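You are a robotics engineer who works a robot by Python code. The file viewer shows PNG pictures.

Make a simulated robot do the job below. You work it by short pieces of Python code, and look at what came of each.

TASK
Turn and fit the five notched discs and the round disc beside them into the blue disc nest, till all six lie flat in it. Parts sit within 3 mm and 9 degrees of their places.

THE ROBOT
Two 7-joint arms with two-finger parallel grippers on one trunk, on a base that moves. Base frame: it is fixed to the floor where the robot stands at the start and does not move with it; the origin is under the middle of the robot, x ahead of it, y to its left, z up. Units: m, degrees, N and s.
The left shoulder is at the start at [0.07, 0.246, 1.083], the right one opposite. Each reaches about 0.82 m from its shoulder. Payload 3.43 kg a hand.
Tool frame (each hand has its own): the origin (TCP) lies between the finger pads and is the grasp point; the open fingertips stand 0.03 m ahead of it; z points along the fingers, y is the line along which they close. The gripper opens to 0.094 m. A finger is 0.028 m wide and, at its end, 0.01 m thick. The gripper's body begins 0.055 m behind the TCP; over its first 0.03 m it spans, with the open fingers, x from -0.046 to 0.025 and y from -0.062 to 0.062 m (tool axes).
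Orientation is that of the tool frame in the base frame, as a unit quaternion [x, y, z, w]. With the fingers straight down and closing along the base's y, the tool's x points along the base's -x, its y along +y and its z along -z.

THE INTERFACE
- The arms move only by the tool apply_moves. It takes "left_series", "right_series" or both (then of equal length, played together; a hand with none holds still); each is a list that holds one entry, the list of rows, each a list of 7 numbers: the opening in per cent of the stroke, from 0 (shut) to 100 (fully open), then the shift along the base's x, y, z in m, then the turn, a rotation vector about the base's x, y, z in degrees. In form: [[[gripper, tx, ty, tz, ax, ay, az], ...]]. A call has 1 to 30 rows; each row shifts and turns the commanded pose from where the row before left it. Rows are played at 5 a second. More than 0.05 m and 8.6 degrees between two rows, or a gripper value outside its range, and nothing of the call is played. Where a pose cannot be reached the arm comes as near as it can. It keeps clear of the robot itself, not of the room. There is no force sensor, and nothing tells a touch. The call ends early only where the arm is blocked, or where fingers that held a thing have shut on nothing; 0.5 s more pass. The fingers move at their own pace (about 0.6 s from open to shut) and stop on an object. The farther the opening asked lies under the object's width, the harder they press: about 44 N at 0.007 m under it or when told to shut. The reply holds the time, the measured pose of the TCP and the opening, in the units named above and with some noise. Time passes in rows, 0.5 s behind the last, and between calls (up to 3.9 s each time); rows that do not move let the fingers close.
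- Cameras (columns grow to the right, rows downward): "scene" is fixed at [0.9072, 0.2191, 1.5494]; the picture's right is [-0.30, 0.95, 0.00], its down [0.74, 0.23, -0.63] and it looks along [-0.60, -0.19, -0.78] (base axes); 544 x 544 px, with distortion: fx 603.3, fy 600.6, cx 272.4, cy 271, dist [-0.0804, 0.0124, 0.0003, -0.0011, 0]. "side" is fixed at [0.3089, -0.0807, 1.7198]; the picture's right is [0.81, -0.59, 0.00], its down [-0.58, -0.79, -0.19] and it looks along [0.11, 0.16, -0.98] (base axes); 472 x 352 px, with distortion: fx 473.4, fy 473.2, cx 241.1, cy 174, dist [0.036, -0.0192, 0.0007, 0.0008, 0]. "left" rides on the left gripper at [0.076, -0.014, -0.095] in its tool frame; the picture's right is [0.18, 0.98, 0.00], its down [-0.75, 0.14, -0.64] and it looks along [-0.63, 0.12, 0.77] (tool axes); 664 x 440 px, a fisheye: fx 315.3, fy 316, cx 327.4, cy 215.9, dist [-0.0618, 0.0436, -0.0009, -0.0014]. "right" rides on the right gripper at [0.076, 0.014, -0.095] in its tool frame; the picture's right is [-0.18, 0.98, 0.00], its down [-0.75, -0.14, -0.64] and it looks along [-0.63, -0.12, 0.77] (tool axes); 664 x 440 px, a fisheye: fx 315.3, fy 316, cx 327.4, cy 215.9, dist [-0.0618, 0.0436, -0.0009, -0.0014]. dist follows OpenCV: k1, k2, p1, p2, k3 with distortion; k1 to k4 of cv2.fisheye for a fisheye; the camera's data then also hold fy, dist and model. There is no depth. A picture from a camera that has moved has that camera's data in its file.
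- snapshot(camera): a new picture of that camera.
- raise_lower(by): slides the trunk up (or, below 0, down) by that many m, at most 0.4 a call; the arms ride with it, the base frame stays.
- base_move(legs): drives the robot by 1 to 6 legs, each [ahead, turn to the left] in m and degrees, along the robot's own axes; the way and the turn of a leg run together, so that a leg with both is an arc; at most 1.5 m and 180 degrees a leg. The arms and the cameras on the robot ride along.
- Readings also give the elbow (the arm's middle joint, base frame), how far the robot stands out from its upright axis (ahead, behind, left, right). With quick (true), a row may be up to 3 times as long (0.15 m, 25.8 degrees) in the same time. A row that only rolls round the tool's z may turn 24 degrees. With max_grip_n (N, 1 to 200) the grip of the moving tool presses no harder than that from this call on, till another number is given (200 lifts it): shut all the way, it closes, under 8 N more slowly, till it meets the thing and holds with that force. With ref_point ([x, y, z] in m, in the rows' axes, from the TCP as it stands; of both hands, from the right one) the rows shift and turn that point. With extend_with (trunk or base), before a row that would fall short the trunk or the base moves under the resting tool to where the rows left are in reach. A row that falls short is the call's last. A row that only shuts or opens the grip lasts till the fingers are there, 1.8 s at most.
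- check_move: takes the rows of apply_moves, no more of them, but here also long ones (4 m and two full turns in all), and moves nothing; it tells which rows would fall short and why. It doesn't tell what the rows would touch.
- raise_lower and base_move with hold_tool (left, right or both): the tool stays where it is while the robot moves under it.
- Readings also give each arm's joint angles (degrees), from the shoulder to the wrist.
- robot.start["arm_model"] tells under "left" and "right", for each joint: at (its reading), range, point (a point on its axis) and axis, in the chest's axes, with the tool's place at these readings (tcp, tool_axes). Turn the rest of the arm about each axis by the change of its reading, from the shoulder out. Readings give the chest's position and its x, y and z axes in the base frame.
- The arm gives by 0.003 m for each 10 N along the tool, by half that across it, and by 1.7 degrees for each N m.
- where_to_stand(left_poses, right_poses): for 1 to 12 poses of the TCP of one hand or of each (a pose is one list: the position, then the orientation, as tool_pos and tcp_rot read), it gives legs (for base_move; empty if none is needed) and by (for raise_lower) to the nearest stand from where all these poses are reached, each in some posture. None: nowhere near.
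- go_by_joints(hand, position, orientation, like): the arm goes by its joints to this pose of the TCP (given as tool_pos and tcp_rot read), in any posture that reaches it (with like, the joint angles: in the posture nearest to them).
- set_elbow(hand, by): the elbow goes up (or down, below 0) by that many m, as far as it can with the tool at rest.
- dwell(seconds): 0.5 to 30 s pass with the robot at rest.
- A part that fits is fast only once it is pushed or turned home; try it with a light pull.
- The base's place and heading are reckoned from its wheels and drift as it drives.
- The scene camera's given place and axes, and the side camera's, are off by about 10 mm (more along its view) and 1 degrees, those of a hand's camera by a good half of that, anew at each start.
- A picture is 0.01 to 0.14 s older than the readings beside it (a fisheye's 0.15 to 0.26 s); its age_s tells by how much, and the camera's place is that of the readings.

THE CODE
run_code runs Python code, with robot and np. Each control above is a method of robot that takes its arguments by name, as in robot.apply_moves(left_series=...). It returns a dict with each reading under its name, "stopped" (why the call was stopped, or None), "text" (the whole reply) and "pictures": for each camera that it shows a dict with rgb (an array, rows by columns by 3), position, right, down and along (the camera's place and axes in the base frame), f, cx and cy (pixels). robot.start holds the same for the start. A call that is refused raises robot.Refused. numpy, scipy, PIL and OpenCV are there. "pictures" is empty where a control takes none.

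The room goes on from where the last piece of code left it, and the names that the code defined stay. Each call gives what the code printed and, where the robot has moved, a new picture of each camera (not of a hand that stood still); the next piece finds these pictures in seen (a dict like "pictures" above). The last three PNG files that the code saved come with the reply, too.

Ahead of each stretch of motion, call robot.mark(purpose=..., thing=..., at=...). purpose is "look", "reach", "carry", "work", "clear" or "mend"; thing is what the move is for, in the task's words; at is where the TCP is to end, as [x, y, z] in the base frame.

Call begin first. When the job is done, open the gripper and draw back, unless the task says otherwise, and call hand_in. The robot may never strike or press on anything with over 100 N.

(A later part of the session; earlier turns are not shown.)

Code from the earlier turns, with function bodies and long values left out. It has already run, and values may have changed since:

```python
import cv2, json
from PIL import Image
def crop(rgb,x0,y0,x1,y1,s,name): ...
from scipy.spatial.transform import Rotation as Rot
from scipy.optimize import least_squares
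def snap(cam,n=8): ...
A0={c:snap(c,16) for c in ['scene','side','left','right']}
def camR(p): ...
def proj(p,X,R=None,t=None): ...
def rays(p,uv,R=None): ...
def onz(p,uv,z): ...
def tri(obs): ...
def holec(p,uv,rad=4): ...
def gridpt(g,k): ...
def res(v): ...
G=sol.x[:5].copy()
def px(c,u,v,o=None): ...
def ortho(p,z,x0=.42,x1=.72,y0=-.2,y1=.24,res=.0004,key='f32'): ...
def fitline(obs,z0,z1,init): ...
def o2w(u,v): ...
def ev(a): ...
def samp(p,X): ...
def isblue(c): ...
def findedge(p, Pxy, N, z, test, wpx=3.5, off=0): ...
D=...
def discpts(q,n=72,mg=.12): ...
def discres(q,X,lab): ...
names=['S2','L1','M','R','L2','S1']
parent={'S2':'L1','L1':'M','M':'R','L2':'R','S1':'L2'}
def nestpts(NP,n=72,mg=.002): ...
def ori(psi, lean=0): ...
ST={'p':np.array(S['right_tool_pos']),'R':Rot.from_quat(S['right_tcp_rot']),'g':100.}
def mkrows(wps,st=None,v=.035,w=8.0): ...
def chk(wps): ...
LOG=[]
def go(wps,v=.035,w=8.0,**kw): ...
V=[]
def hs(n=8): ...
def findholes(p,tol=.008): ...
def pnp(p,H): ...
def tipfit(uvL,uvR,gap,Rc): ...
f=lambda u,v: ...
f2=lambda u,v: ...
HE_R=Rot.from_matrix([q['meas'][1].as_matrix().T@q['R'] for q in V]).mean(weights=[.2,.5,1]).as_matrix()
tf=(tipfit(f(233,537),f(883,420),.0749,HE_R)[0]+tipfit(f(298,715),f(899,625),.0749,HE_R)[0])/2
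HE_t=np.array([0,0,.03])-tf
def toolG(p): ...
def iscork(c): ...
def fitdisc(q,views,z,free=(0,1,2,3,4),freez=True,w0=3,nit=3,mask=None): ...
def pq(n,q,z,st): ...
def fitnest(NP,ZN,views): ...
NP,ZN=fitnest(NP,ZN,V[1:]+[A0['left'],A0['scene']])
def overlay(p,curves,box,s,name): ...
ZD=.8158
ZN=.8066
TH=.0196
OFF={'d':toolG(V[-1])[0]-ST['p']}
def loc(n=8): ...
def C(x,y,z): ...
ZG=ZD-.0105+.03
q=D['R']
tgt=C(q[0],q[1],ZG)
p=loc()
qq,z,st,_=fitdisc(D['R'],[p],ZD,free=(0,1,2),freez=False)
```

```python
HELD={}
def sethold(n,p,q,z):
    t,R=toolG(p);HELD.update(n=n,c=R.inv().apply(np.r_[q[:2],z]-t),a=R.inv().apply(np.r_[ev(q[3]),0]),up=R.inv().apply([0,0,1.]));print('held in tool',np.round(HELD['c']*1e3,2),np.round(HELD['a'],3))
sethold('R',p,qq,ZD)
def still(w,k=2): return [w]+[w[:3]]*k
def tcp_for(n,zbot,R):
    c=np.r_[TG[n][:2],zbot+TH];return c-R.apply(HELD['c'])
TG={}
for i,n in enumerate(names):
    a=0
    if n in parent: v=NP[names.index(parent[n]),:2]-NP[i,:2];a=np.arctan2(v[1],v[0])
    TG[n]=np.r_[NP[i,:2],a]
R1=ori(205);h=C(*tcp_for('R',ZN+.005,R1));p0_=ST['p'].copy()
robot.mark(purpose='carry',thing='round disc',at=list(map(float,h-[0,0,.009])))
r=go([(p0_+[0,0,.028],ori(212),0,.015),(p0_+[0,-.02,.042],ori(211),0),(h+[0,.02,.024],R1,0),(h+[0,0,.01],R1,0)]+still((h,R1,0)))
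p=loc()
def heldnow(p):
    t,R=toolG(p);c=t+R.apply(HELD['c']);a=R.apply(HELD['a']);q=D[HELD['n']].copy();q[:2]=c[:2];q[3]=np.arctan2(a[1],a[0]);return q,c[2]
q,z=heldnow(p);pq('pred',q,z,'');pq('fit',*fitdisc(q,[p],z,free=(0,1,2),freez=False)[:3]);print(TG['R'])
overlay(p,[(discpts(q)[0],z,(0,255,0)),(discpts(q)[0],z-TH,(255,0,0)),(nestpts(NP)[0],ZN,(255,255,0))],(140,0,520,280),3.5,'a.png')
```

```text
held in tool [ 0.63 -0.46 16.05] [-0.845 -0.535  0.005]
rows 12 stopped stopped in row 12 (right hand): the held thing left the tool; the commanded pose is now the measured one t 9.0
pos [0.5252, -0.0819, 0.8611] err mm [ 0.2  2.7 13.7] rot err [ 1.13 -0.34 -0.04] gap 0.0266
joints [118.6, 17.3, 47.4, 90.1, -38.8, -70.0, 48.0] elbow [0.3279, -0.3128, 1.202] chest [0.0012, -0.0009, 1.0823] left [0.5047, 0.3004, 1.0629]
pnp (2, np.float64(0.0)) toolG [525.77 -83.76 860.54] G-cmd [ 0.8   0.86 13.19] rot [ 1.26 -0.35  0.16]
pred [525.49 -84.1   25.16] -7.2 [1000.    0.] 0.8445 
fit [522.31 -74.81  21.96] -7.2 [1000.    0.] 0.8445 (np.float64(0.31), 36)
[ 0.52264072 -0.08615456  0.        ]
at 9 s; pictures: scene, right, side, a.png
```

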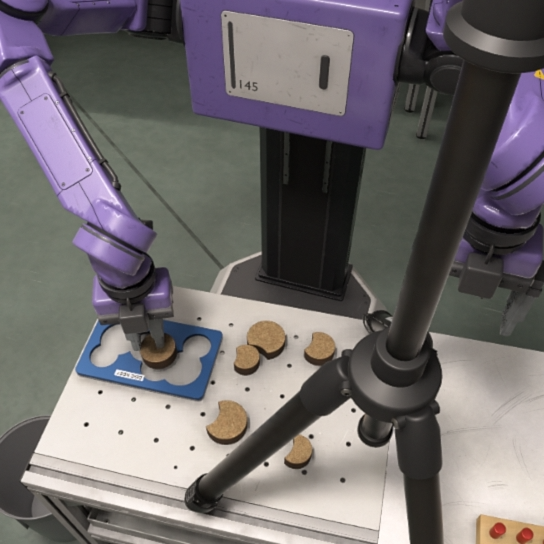

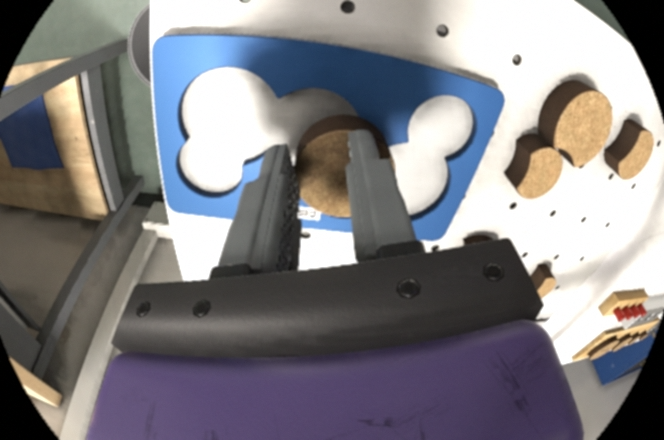

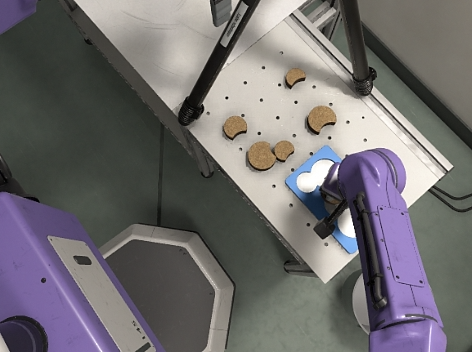

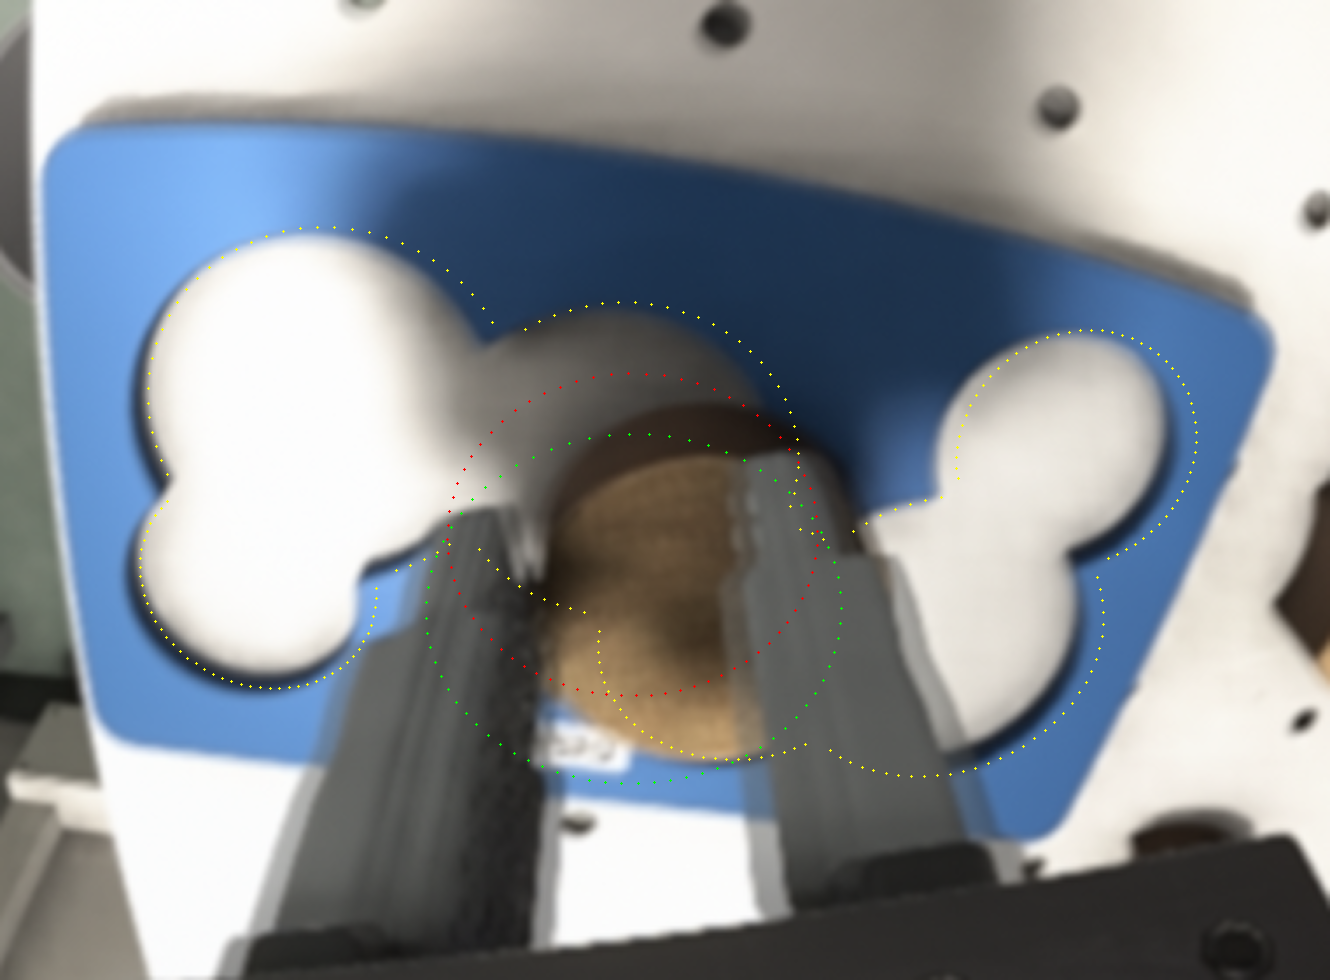

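```python
print(r['text'])
r=robot.dwell(seconds=0.5);print(r['text']);ST['r']=r
ST['p']=np.array(r['right_tool_pos']);ST['R']=Rot.from_quat(r['right_tcp_rot']);OFF['d']=np.array([-.002,-.002,.001])
def fx(c,n=10):
    p=snap(c,n);p['R']=A0[c]['R'];p['t']=A0[c]['t'];return p
sc=fx('scene');lf=fx('left');V.pop()
cur=[(discpts(D[n])[0],ZD,(0,255,0)) for n in D if n!='R']+[(nestpts(NP)[0],ZN,(255,255,0))]
overlay(sc,cur,(60,280,360,480),4.5,'a.png');overlay(lf,cur,(0,0,240,170),5,'b.png')
p=hs();crop(p['rgb'],100,0,664,300,2.5,'c.png')
```

```text
time: 9.0
left_tool_pos: [0.5047, 0.3004, 1.0629]
left_tcp_rot: [0.0, 1.0, 0.0, -0.001]
left_finger_gap: 0.094
left_joint angles: [161.7, -2.9, -11.0, 94.4, 29.6, -80.7, 10.9]
left_elbow: [0.1885, 0.2368, 1.3519]
right_tool_pos: [0.5252, -0.0819, 0.8611]
right_tcp_rot: [-0.216, 0.976, 0.009, 0.005]
right_finger_gap: 0.0266
right_joint angles: [118.6, 17.3, 47.4, 90.1, -38.8, -70.0, 48.0]
right_elbow: [0.3279, -0.3128, 1.202]
right joints allow a turn about the tool's z of: [160.0, -240.0]
trunk travel left (down, up): [-0.664, 0.176]
robot x, y, heading: [0.0033, 0.0015, 0.1]
stands out: [0.582, 0.272, 0.363, 0.388]
chest position: [0.0012, -0.0009, 1.0823]
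chest axes: [[1.0, -0.0004, -0.0002], [0.0004, 1.0, 0.0005], [0.0002, -0.0005, 1.0]]
stopped in row 12 (right hand): the held thing left the tool; the commanded pose is now the measured one
time: 10.4
left_tool_pos: [0.5042, 0.3022, 1.0621]
left_tcp_rot: [0.0, 1.0, 0.0, -0.001]
left_finger_gap: 0.094
left_joint angles: [161.7, -2.9, -11.0, 94.4, 29.6, -80.7, 10.9]
left_elbow: [0.1885, 0.2368, 1.3519]
right_tool_pos: [0.5272, -0.0798, 0.8597]
right_tcp_rot: [-0.216, 0.976, 0.005, 0.002]
right_finger_gap: 0.0001
right_joint angles: [118.4, 16.7, 47.3, 89.6, -38.3, -70.4, 48.0]
right_elbow: [0.3294, -0.3087, 1.2001]
trunk travel left (down, up): [-0.664, 0.176]
robot x, y, heading: [0.0033, 0.0015, 0.1]
stands out: [0.582, 0.272, 0.363, 0.385]
chest position: [0.0008, -0.0004, 1.0827]
chest axes: [[1.0, 0.0, 0.0001], [0.0, 1.0, 0.0], [-0.0001, 0.0, 1.0]]
at 10 s; pictures: scene, right, side, a.png, b.png, c.png
```

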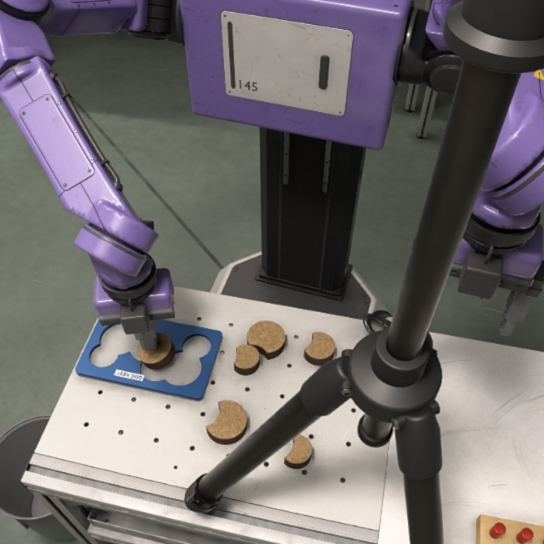

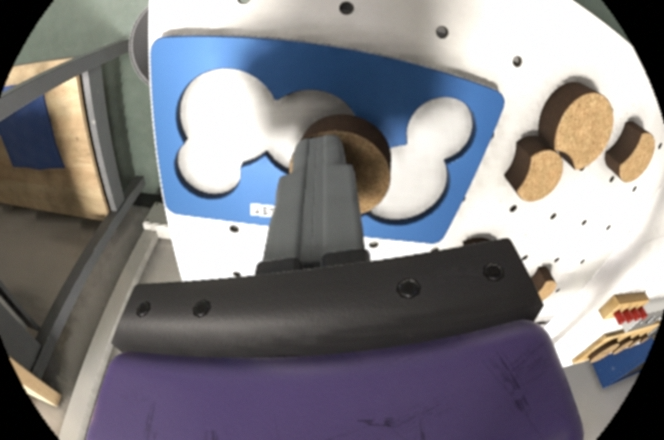

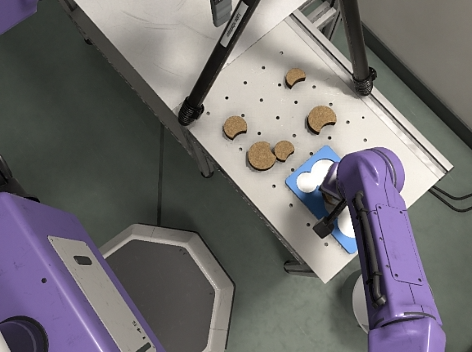

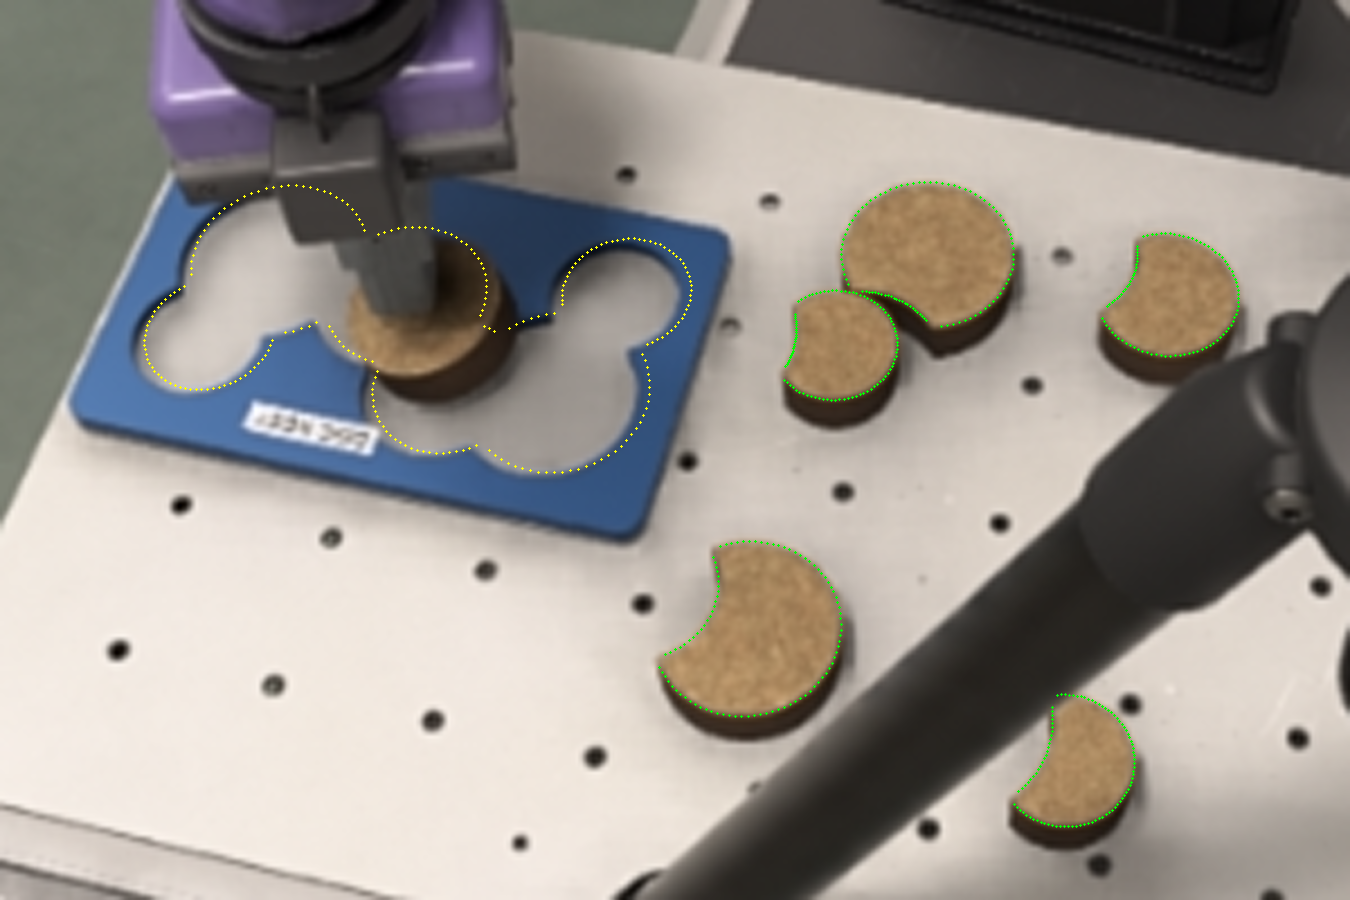

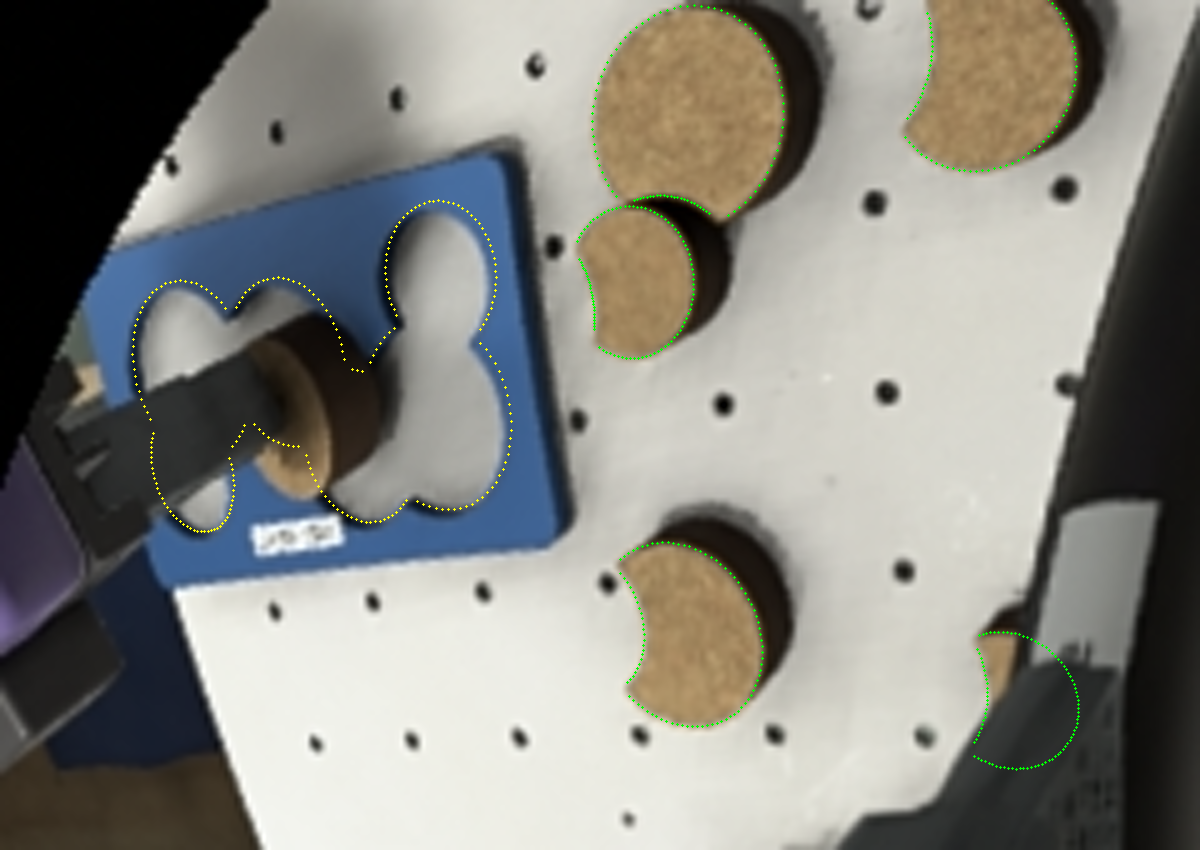

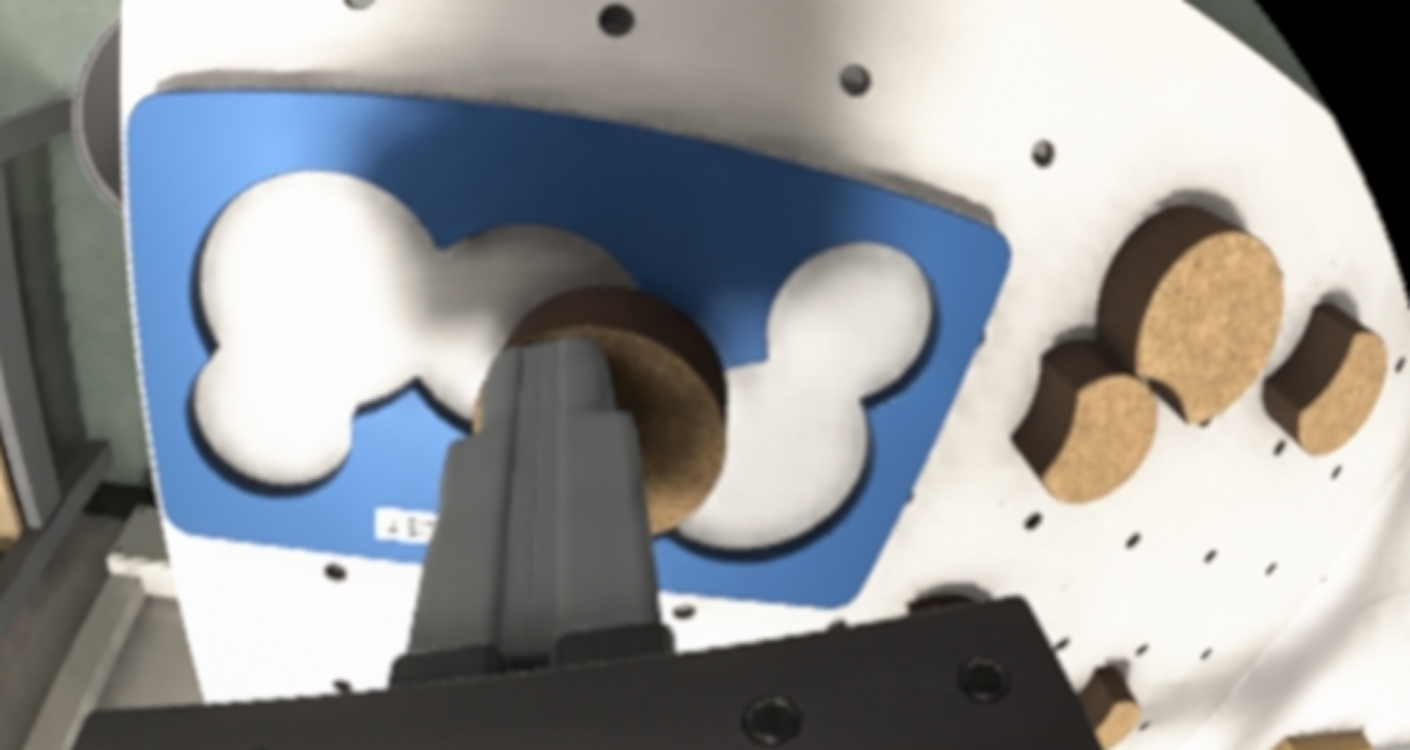

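```python
def isblue(c): return (c[...,2]>c[...,0]*1.3)&(c[...,2]>50)&(c[...,1]>c[...,0]*1.12)
def findholes(p,tol=.008):
    out={};g0=p['f32'].mean(2);h,w=g0.shape
    for i in range(5):
        for j in range(8):
            c=gridpt(G,(i,j));uv=proj(p,c)[0]
            if not(3<uv[0]<w-4 and 3<uv[1]<h-4):continue
            if p['model']=='fisheye' and np.hypot(uv[0]-p['cx'],uv[1]-p['cy'])>322: continue
            J=(proj(p,c+np.array([[.001,0,0],[0,.001,0]]))-uv).T*1000
            Sg=J@J.T*.003**2+np.eye(2)*1.7**2;Si=np.linalg.inv(Sg);rad=np.sqrt(np.linalg.eigvalsh(Sg))
            tp=max(2.,tol*np.linalg.norm(J,2));R_=int(tp+2.2*rad[1]+2)
            x0,x1,y0,y1=max(0,int(uv[0])-R_),min(w,int(uv[0])+R_+1),max(0,int(uv[1])-R_),min(h,int(uv[1])+R_+1)
            g=g0[y0:y1,x0:x1];YY,XX=np.mgrid[y0:y1,x0:x1];lg=np.log(np.maximum(g,5));s=rad.mean()*.5
            dog=cv2.GaussianBlur(lg,(0,0),2*s)-cv2.GaussianBlur(lg,(0,0),s);dog[np.hypot(XX-uv[0],YY-uv[1])>tp]=-9
            k=np.unravel_index(dog.argmax(),dog.shape);o=np.array([XX[k],YY[k]],float);good=True
            for it in range(4):
                dx=XX-o[0];dy=YY-o[1];d=np.sqrt(Si[0,0]*dx*dx+2*Si[0,1]*dx*dy+Si[1,1]*dy*dy);ring=(d>1.45)&(d<1.95)
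                if ring.sum()<6 or (d<.55).sum()<1: good=False;break
                co=np.linalg.lstsq(np.c_[np.ones(ring.sum()),dx[ring],dy[ring]],g[ring],rcond=None)[0];bg=co[0]+co[1]*dx+co[2]*dy
                rel=(bg-g)/np.maximum(bg,1);dep=np.median(rel[d<.55])
                if dep<.15: good=False;break
                m=np.clip(rel/dep-.2,0,.45)*(d<1.45);o=np.array([(m*XX).sum(),(m*YY).sum()])/m.sum()
            if not good or rel[ring].std()>.04 or np.median(g[ring])<70 or o[1]<np.sqrt(Sg[1,1])+.5 or np.hypot(*(o-uv))>tp+1:continue
            out[(i,j)]=o
    return out
def rectpts(q):
    x,y,a,hx,hy=q;Ps=[];Ns=[];L=[]
    for k in range(4):
        n=ev(a+k*np.pi/2);t=ev(a+(k+1)*np.pi/2);h,l=(hx,hy) if k%2==0 else (hy,hx)
        s=np.arange(-l+.01,l-.01,.003);Ps.append(np.array([x,y])+n*h+s[:,None]*t);Ns.append(np.tile(n,(len(s),1)));L.append(np.full(len(s),k))
    return np.concatenate(Ps),np.concatenate(Ns),np.concatenate(L)
def rectres(q,X,l): return ((X[:,:2]-q[:2])*ev(q[2]+l*np.pi/2)).sum(1)-np.where(l%2==0,q[3],q[4])
RQ=np.r_[o2w(798,476),np.radians(4.8),.0565,.095]
for it in range(3):
    ob=[]
    for p_ in [V[1],V[2],V[4],A0['scene'],A0['left']]:
        Pp,N,lab=rectpts(RQ);uv,ok,sc_,wall=findedge(p_,Pp,N,ZN,isblue,3 if it==0 else 2);ok&=(wall<0)|(wall*.006>2.5)
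        if ok.sum():ob.append((p_,uv[ok],lab[ok],sc_[ok]))
    s=least_squares(lambda v:np.concatenate([rectres(v,onz(p_,uv,ZN),l)*sc_ for p_,uv,l,sc_ in ob]),RQ,loss='soft_l1',f_scale=.2,x_scale=.001);RQ=s.x
print(RQ,s.fun.std(),[np.bincount(o[2],minlength=4) for o in ob])
NP0=NP.copy();RQ0=RQ.copy();NS={'e':np.array([.001,-.0035,0])}
def nestat(e):
    c,s=np.cos(e[2]),np.sin(e[2]);Q=NP0.copy();Q[:,:2]=(NP0[:,:2]-RQ0[:2])@np.array([[c,s],[-s,c]])+RQ0[:2]+e[:2];q=RQ0.copy();q[:3]+=e;return Q,q
def setnest(e):
    global NP,RQ
    NS['e']=e;NP,RQ=nestat(e)
    for i,n in enumerate(names):
        a=0
        if n in parent: v=NP[names.index(parent[n]),:2]-NP[i,:2];a=np.arctan2(v[1],v[0])
        TG[n]=np.r_[NP[i,:2],a]
def locnest(p,upd=True,occ=()):
    e=NS['e'].copy()
    for it in range(4):
        H=findholes(p,.008 if it==0 else .003);ks=list(H);X=np.array([gridpt(G,k) for k in ks]).reshape(-1,3);U=np.array([H[k] for k in ks]).reshape(-1,2)
        Q,q=nestat(e);w=[7,4,2,2][it]
        def vis(Pp):
            k=np.ones(len(Pp),bool)
            for (x,y,rr,z0,z1) in occ:
                for z in np.linspace(max(z0,ZN),z1,4):
                    Y=Pp+(p['t'][:2]-Pp)*(z-ZN)/(p['t'][2]-ZN);k&=np.linalg.norm(Y-[x,y],axis=1)>rr+.0025
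            return k
        Pp,N,l1=nestpts(Q);u1,o1,s1,wall=findedge(p,Pp,N,ZN,isblue,w);o1&=((wall<0)|(wall*.006>2.5))&vis(Pp)
        Pp,N,l2=rectpts(q);u2,o2,s2,wall=findedge(p,Pp,N,ZN,isblue,w);o2&=((wall<0)|(wall*.006>2.5))&vis(Pp)
        R0,t0=p['R'],p['t']
        def rr(v):
            pp=dict(p);pp['R']=Rot.from_rotvec(v[3:6]).as_matrix()@R0;pp['t']=t0+v[:3];Q,q=nestat(v[6:9])
            return np.r_[2*(proj(pp,X)-U).ravel(),(Q[l1[o1],2]-np.linalg.norm(onz(pp,u1[o1],ZN)[:,:2]-Q[l1[o1],:2],axis=1))*s1[o1]-v[9] if o1.sum() else [],rectres(q,onz(pp,u2[o2],ZN),l2[o2])*s2[o2]-v[9],v[9]*2]
        s=least_squares(rr,np.r_[np.zeros(6),e,0],loss='cauchy' if it else 'soft_l1',f_scale=.4 if it>1 else 1,x_scale=[.001]*3+[.005]*3+[.001,.001,.01,1])
        p['R']=Rot.from_rotvec(s.x[3:6]).as_matrix()@R0;p['t']=t0+s.x[:3];e=s.x[6:9]
    print('holes',len(ks),'edges',o1.sum(),o2.sum(),'mad',np.median(np.abs(s.fun)).round(2),'nest',np.round(e[:2]*1e3,2),np.degrees(e[2]).round(2),'bias',s.x[9].round(2))
    p['e']=e
    if upd:setnest(e)
def loc(n=8,nest=False,occ=(),p=None):
    p=p or hs(n);Rm=p['meas'][1].as_matrix();p['R']=Rm@HE_R;p['t']=p['meas'][0]+OFF.get('m',np.array([-.002,-.003,.001]))+Rm@HE_t
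    pnp(p,findholes(p));st=pnp(p,findholes(p,.003))
    if nest: locnest(p,occ=occ)
    t,R=toolG(p)
    print('pnp',st,'toolG',np.round(t*1e3,2),'G-cmd',np.round((t-ST['p'])*1e3,2),'G-meas',np.round((t-p['meas'][0])*1e3,2),'rot',np.round(np.degrees((R*ST['R'].inv()).as_rotvec()),2))
    OFF['d']=t-ST['p'];OFF['m']=t-p['meas'][0];OFF['R']=R*ST['R'].inv();return p
p=loc(nest=True,p=V[-1]);locnest(sc,False);locnest(lf,False)
crop(V[4]['rgb'],200,70,460,260,5,'a.png')
overlay(p,[(nestpts(NP)[0],ZN,(255,255,0)),(rectpts(RQ)[0],ZN,(255,255,0))],(130,0,530,260),3.3,'b.png')
```

```text
[ 0.53007022 -0.07921305  0.08535841  0.05678401  0.09450696] 0.2531612160786156 [array([46, 32,  0, 32]), array([53, 29,  0,  0]), array([30, 27,  0,  0]), array([ 0,  0, 57, 32]), array([57, 32,  0, 32])]
holes 12 edges 164 101 mad 0.21 nest [ 2.   -3.06] -0.11 bias -0.09
pnp (12, np.float64(0.109)) toolG [525.31 -82.89 859.57] G-cmd [-1.89 -3.09 -0.13] G-meas [-1.89 -3.09 -0.13] rot [ 0.21 -0.29  0.19]
holes 17 edges 104 57 mad 0.07 nest [ 1.94 -3.2 ] -0.1 bias 0.09
holes 17 edges 133 109 mad 0.1 nest [ 2.08 -3.43] -0.05 bias 0.05
at 10 s; pictures: a.png, b.png
```

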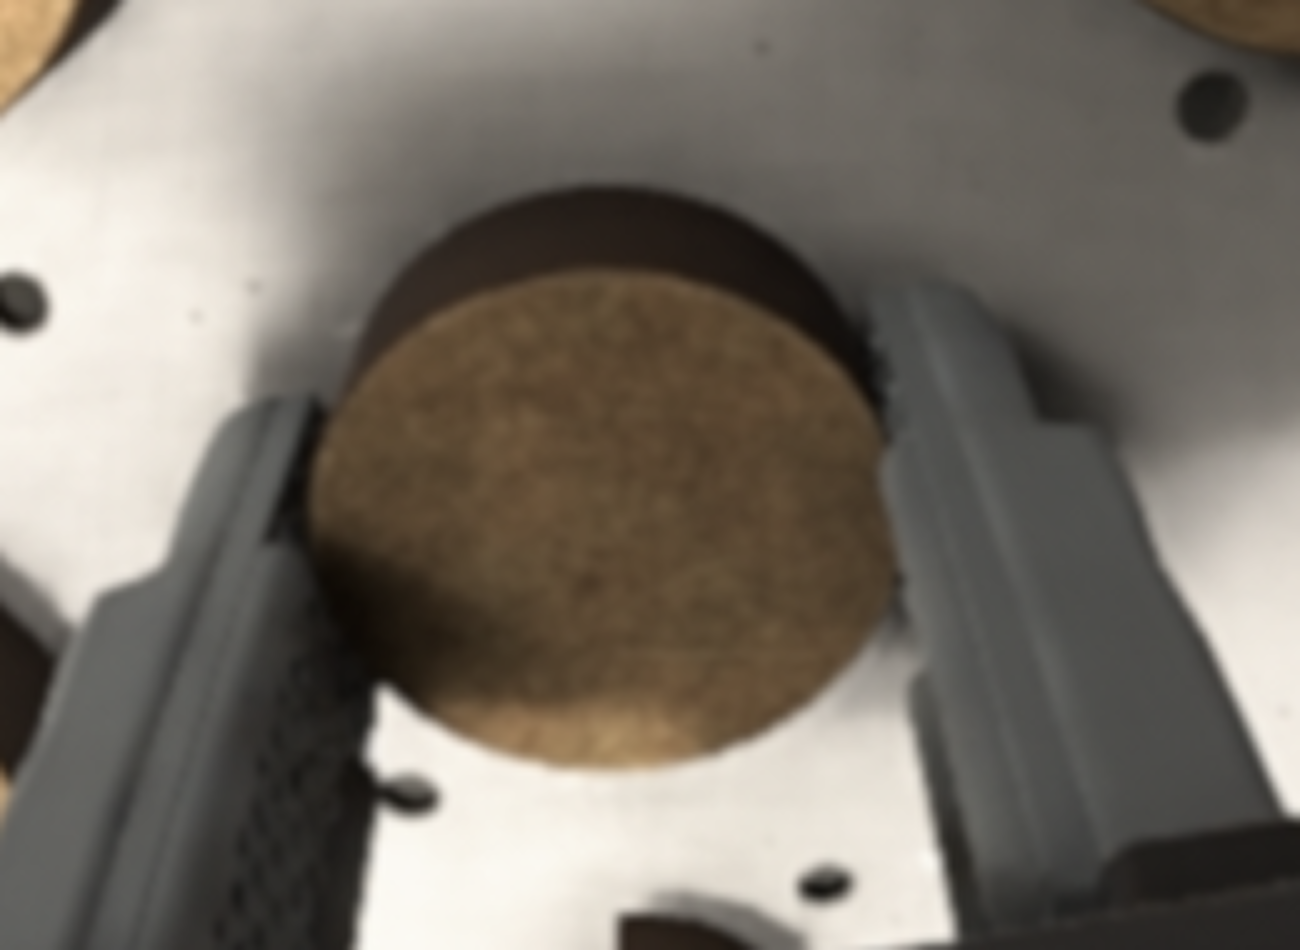

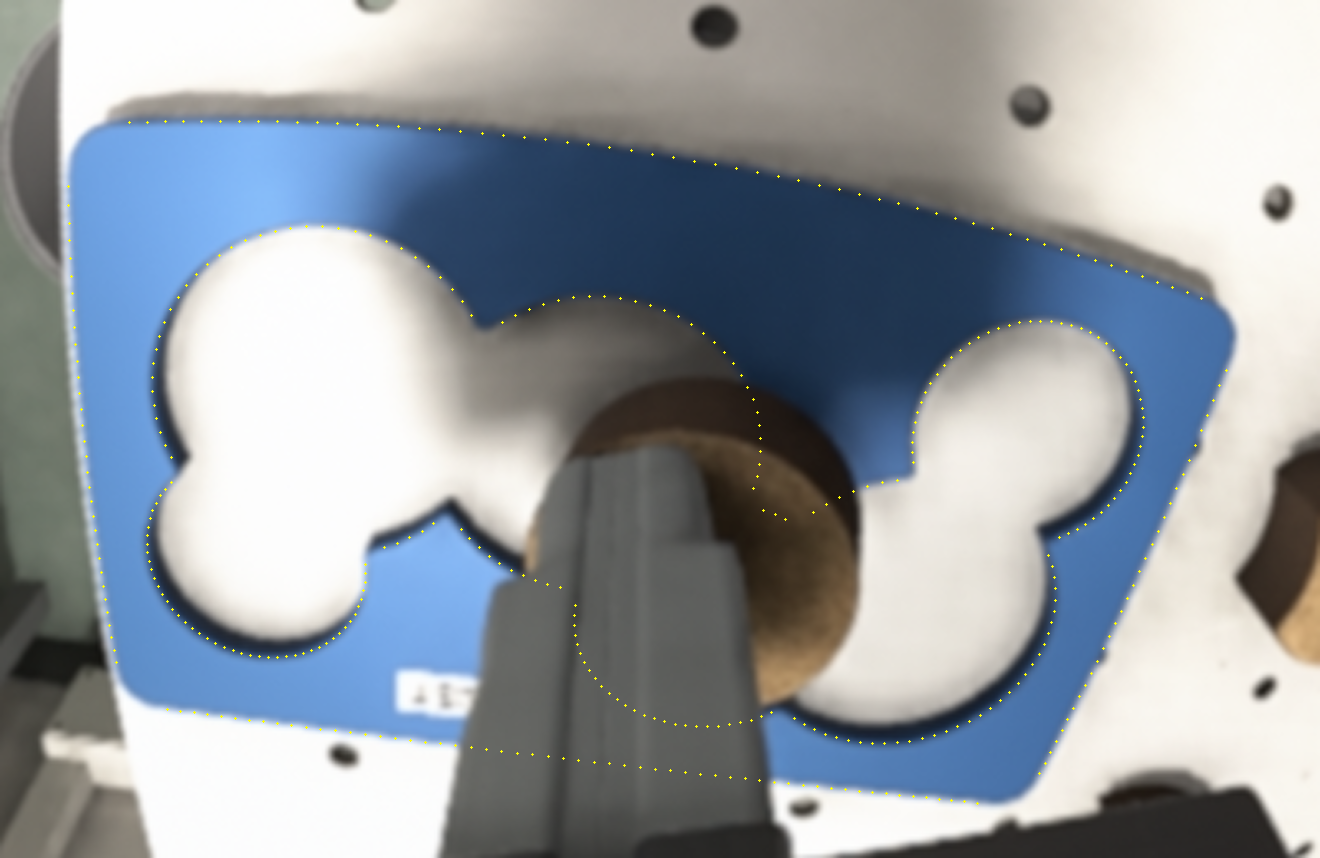

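```python
def fit3d(q,z,tilt,views,w0=5,nit=4,freeang=False,mask=None):
    # disc in its own tilted frame; cameras are moved into that frame
    c=np.r_[q[:2],z];rv=np.r_[tilt,0.];ql=q.copy();ql[:2]=0
    def incam(p,c,rv):
        Rm=Rot.from_rotvec(rv).as_matrix();pp=dict(p);pp['R']=Rm.T@p['R'];pp['t']=Rm.T@(p['t']-c);return pp
    for it in range(nit):
        ob=[]
        for p in views:
            Pp,N,lab=discpts(ql,96);uv,ok,sc,wall=findedge(incam(p,c,rv),Pp,N,0,iscork,w0 if it<nit-2 else 2.5);ok&=(wall<0)|(wall*.016>2.5)
            if mask is not None: ok&=mask(p,uv)
            if ok.sum()>5:ob.append((p,uv[ok],lab[ok],sc[ok]))
        mk=lambda v:np.r_[v[3:5],v[5] if freeang else 0]
        s=least_squares(lambda v:np.concatenate([discres(ql,onz(incam(p,v[:3],mk(v)),uv,0),l)*sc for p,uv,l,sc in ob]),np.r_[c,rv],loss='cauchy',f_scale=.3 if it>1 else 1,x_scale=[.001]*3+[.03]*3)
        c=s.x[:3];rv=mk(s.x)
    print('3d',np.round(c*1e3,2),np.round(np.degrees(rv),1),np.median(np.abs(s.fun)).round(2),[len(o[1]) for o in ob]);return c,rv
def ov3(p,Xs,box,s):
    x0,y0,x1,y1=box;im=cv2.resize(p['rgb'][y0:y1,x0:x1],None,fx=s,fy=s,interpolation=cv2.INTER_CUBIC)
    for X,col in Xs:
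        for u,v in proj(p,X):cv2.circle(im,(int(round((u-x0+.5)*s-.5)),int(round((v-y0+.5)*s-.5))),1,col,-1)
    return im
def d3(q,c,rv,dz=0):
    ql=q.copy();ql[:2]=0;Pp=discpts(ql)[0];return c+Rot.from_rotvec(rv).apply(np.c_[Pp,np.full(len(Pp),dz)])
X,e_=tri([(sc,np.array([60+425/4.5,280+305/4.5])),(lf,np.array([280/5,418/5]))]);print(X,e_)
q=D['R'].copy();q[:2]=X[:2]
def msk(p_,uv):
    if p_ is p: return uv[:,0]>362
    if p_ is sc: return (uv[:,0]>160)|(uv[:,1]>350)
    return (uv[:,0]>57)|(uv[:,1]>91)
c3,rv3=fit3d(q,X[2],np.radians([10,5]),[sc,lf,p],mask=msk,nit=6)
Xs=[(d3(q,c3,rv3),(0,255,0)),(d3(q,c3,rv3,-TH),(255,0,0))]
Image.fromarray(np.hstack([ov3(sc,Xs,(125,320,185,380),8),ov3(lf,Xs,(30,50,90,110),8),ov3(p,Xs,(280,105,400,225),4)])).save('a.png')
print(Xs[0][0][:,2].max(),Xs[0][0][:,2].min(),Xs[1][0][:,2].min(),Xs[1][0].mean(0),TG['R'])
```

```text
[ 0.53405613 -0.0706343   0.82539691] [array([-0.1, -0.3]), array([0.2, 0.1])]
3d [533.83 -72.16 824.78] [10.1  3.4  0. ] 0.12 [43, 40, 29]
0.8294216078106935 0.820144278302112 0.8008803491583427 [ 0.53267782 -0.06873825  0.80551901] [ 0.52462682 -0.08920238  0.        ]
at 10 s; pictures: a.png
```

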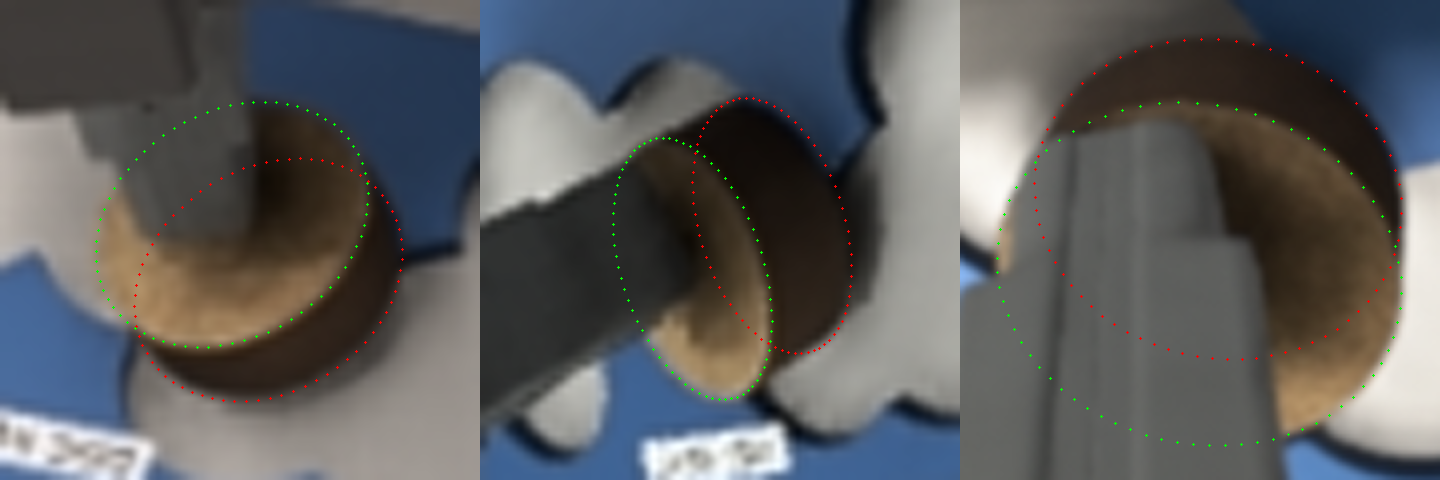

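```python
Rt=Rot.from_rotvec(rv3);nrm=Rt.apply([0,0,1.]);Rg=OFF['R'].inv()*Rt*ori(203)
def gp(gap): return float(np.clip((gap-.0005)/.095*100,0,100))
tg=c3+nrm*(.03-.009)
robot.mark(purpose='mend',thing='round disc',at=list(map(float,C(*tg))))
p0_=ST['p'].copy()
r=go([(p0_+[0,0,.008],ST['R'],0),(p0_+[.002,.001,.012],ST['R'],10),(C(*(tg+nrm*.024)),Rg,gp(.062),.005)]+still((C(*(tg+nrm*.016)),Rg,gp(.062),.004),1),w=4)
p=loc(nest=True,occ=[(c3[0],c3[1],.027,.8,.83)])
c3b,rv3b=fit3d(np.r_[c3[:2],q[2:]],c3[2],rv3[:2],[p])
print('tool rel. disc',Rt.inv().apply(toolG(p)[0]-c3)*1e3)
f5=lambda u,v:(200+(u+.5)/5-.5,70+(v+.5)/5-.5)
for uv in [f5(317,395),f5(868,292)]:
    d_=rays(p,uv,HE_R)[0];print(HE_t+d_*(.03-HE_t[2])/d_[2])
```

```text
rows 8 stopped None t 12.3
pos [0.5376, -0.0754, 0.8608] err mm [-0.3  0.1 -0.5] rot err [-0.06 -0.05  0.16] gap 0.0609
joints [114.3, 20.7, 50.3, 85.5, -32.4, -69.5, 41.4] elbow [0.3337, -0.3254, 1.1817] chest [0.0011, -0.0004, 1.0827] left [0.5044, 0.3022, 1.062]
holes 13 edges 131 91 mad 0.17 nest [ 1.81 -3.06] -0.17 bias -0.01
pnp (13, np.float64(0.087)) toolG [536.4  -78.93 862.48] G-cmd [-1.5  -3.4   1.21] G-meas [-1.2  -3.53  1.68] rot [ 0.13 -0.49  0.18]
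3d [534.35 -71.66 824.43] [11.1  5.2  0. ] 0.15 [86]
tool rel. disc [ 0.30776114 -0.06335943 38.38521345]
[ 0.01298079 -0.02476872  0.03      ]
[0.01351436 0.02519552 0.03      ]
at 12 s; pictures: scene, right, side
```

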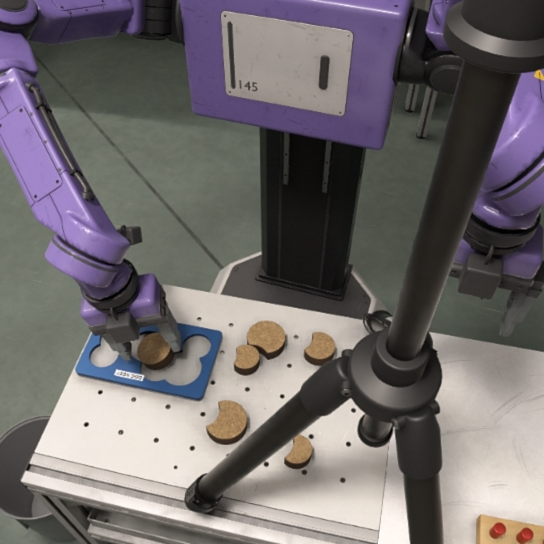

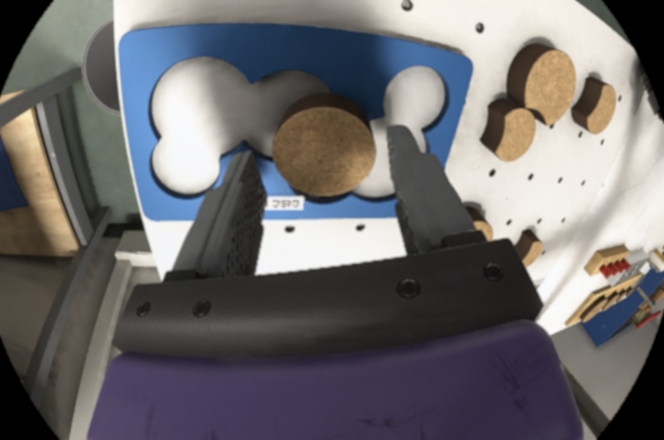

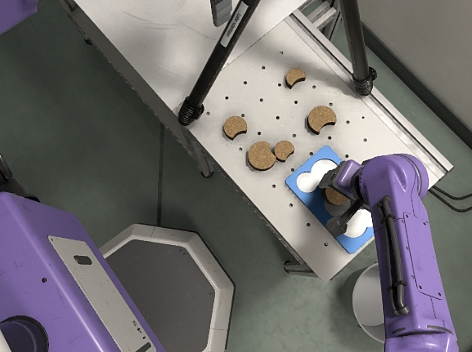

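```python
tg=(c3+c3b)/2+nrm*(.03-.009)
r=go([(C(*tg),Rg,gp(.062),.006),(C(*tg),Rg,gp(.062))]+still((C(*tg),Rg,0),1),max_grip_n=22)
p=loc(nest=True,occ=[(c3[0],c3[1],.027,.8,.83)])
def inhand(p,n=None,w0=4):
    t,R=toolG(p);c=t+R.apply(HELD['c']);up=R.apply(HELD['up']);a=R.apply(HELD['a']);q=D[HELD['n']].copy();q[:2]=c[:2];q[3]=np.arctan2(a[1],a[0])
    c,rv=fit3d(q,c[2],np.array([-up[1],up[0]]),[p],w0=w0,freeang=bool(q[5]),mask=fmask)
    Rr=Rot.from_rotvec(rv);print(' in tool',np.round(R.inv().apply(c-t)*1e3,2),'up',np.round(R.inv().apply(Rr.apply([0,0,1])),3));return q,c,rv
def fmask(p,uv):
    # False where a finger may cover the picture
    ok=np.ones(len(uv),bool);pp=dict(p);pp['R']=HE_R;pp['t']=HE_t
    for sg in(-1,1):
        X=np.array([[x,sg*(p['gap']/2+y),z] for x in(-.015,.017) for y in(-.0005,.014) for z in(.03,.01,-.02)])
        hull=cv2.convexHull(proj(pp,X).astype(np.float32))
        ok&=np.array([cv2.pointPolygonTest(hull,(float(u),float(v)),True)<-1 for u,v in uv])
    return ok
t,R=toolG(p);HELD.update(n='R',c=R.inv().apply(c3b-t),up=R.inv().apply(nrm))
_,cc,rvv=inhand(p)
```

```text
rows 6 stopped None t 14.6
pos [0.5356, -0.0725, 0.8465] err mm [-1.2 -0.3  2.5] rot err [-0.06 -0.05  0.16] gap 0.0495
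joints [112.0, 20.6, 51.2, 85.1, -34.7, -68.7, 41.9] elbow [0.3354, -0.3263, 1.1707] chest [-0.0011, 0.0001, 1.0838] left [0.5044, 0.3015, 1.0628]
holes 11 edges 134 92 mad 0.2 nest [ 2.29 -2.96] -0.05 bias -0.07
pnp (11, np.float64(0.081)) toolG [534.62 -75.72 846.75] G-cmd [-2.2  -3.54  2.71] G-meas [-0.98 -3.22  0.25] rot [ 0.04 -0.95  0.27]
3d [535.23 -71.54 824.78] [6.4 9.2 0. ] 0.17 [59]
 in tool [-1.68 -0.34 22.31] up [-0.126  0.011 -0.992]
at 15 s; pictures: scene, right, side
```

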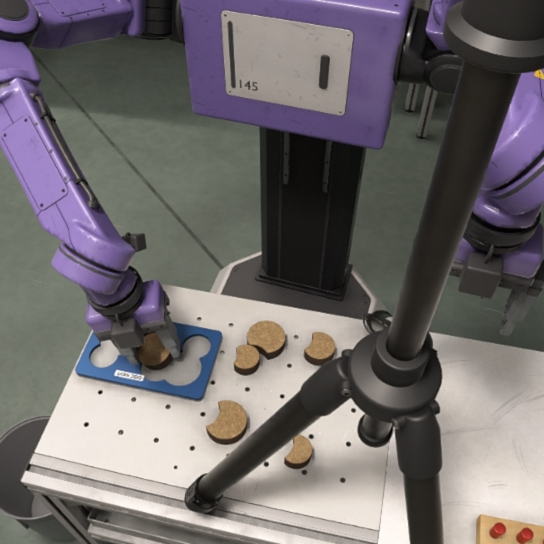

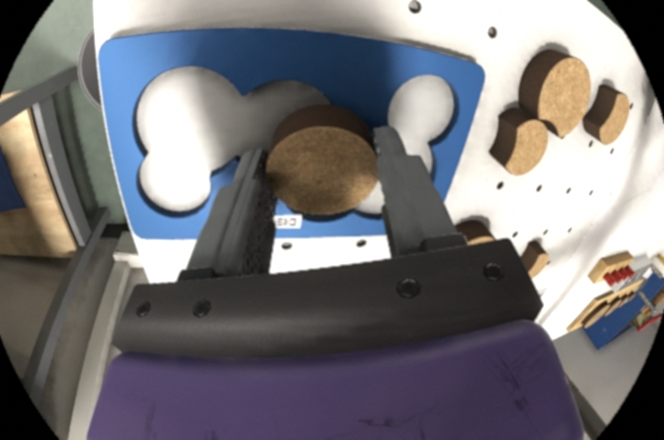

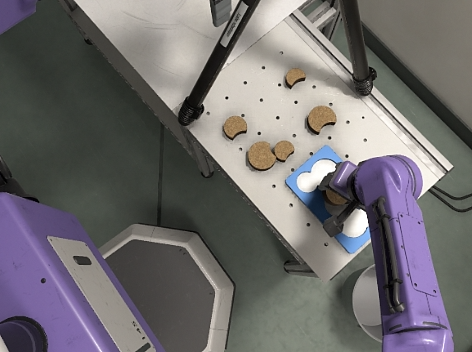

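```python
print(r['text']);print(LOG[-2]['text'])
sc=fx('scene');lf=fx('left');print(pnp(lf,findholes(lf)),(lf['t']-A0['left']['t'])*1e3,np.degrees(Rot.from_matrix(lf['R']@A0['left']['R'].T).as_rotvec()))
def fing(p):
    t,R=toolG(p);o=[]
    for sg in(-1,1):
        cs=np.array([[-.013,0],[.013,0],[.013,.01],[-.013,.01],[-.013,0]])
        for a,b in zip(cs,cs[1:]):
            for s in np.linspace(0,1,6):
                x,y=a+(b-a)*s;o.append([x,sg*(p['gap']/2+y),.03])
    return t+R.apply(o)
Xs=[(d3(q,cc,rvv),(0,255,0)),(d3(q,cc,rvv,-TH),(255,0,0)),(fing(p),(255,255,0))]
print(Xs[1][0][:,2].min(),Xs[2][0][:,2].min())
Image.fromarray(np.hstack([ov3(sc,Xs,(115,310,195,390),9),ov3(lf,Xs,(10,45,90,125),9)])).save('a.png')
Image.fromarray(ov3(p,Xs,(200,70,460,260),5)).save('b.png')
```

```text
time: 14.6
left_tool_pos: [0.5044, 0.3015, 1.0628]
left_tcp_rot: [0.0, 1.0, 0.0, 0.0]
left_finger_gap: 0.094
left_joint angles: [161.7, -2.9, -11.0, 94.4, 29.6, -80.6, 10.9]
left_elbow: [0.1866, 0.2347, 1.3478]
right_tool_pos: [0.5356, -0.0725, 0.8465]
right_tcp_rot: [-0.198, 0.976, 0.09, -0.014]
right_finger_gap: 0.0495
right_joint angles: [112.0, 20.6, 51.2, 85.1, -34.7, -68.7, 41.9]
right_elbow: [0.3354, -0.3263, 1.1707]
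right joints allow a turn about the tool's z of: [180.0, -240.0]
trunk travel left (down, up): [-0.664, 0.176]
robot x, y, heading: [0.0033, 0.0015, 0.1]
stands out: [0.607, 0.272, 0.363, 0.405]
chest position: [-0.0011, 0.0001, 1.0838]
chest axes: [[1.0, 0.0001, 0.0008], [-0.0001, 1.0, -0.0002], [-0.0008, 0.0002, 1.0]]
time: 12.3
left_tool_pos: [0.5044, 0.3022, 1.062]
left_tcp_rot: [0.0, 1.0, 0.0, -0.001]
left_finger_gap: 0.094
left_joint angles: [161.7, -2.9, -11.0, 94.4, 29.6, -80.7, 10.9]
left_elbow: [0.1866, 0.2347, 1.3478]
right_tool_pos: [0.5376, -0.0754, 0.8608]
right_tcp_rot: [-0.198, 0.976, 0.09, -0.014]
right_finger_gap: 0.0609
right_joint angles: [114.3, 20.7, 50.3, 85.5, -32.4, -69.5, 41.4]
right_elbow: [0.3337, -0.3254, 1.1817]
right joints allow a turn about the tool's z of: [180.0, -240.0]
trunk travel left (down, up): [-0.664, 0.176]
robot x, y, heading: [0.0033, 0.0015, 0.1]
stands out: [0.608, 0.272, 0.363, 0.406]
chest position: [0.0011, -0.0004, 1.0827]
chest axes: [[1.0, 0.0, -0.0002], [0.0, 1.0, 0.0], [0.0002, 0.0, 1.0]]
(17, np.float64(0.089)) [-1.47870358 -0.21687668 -0.21126435] [ 0.00624953 -0.13064216  0.03488833]
0.8006737548267326 0.8107794100423807
at 15 s; pictures: a.png, b.png
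```

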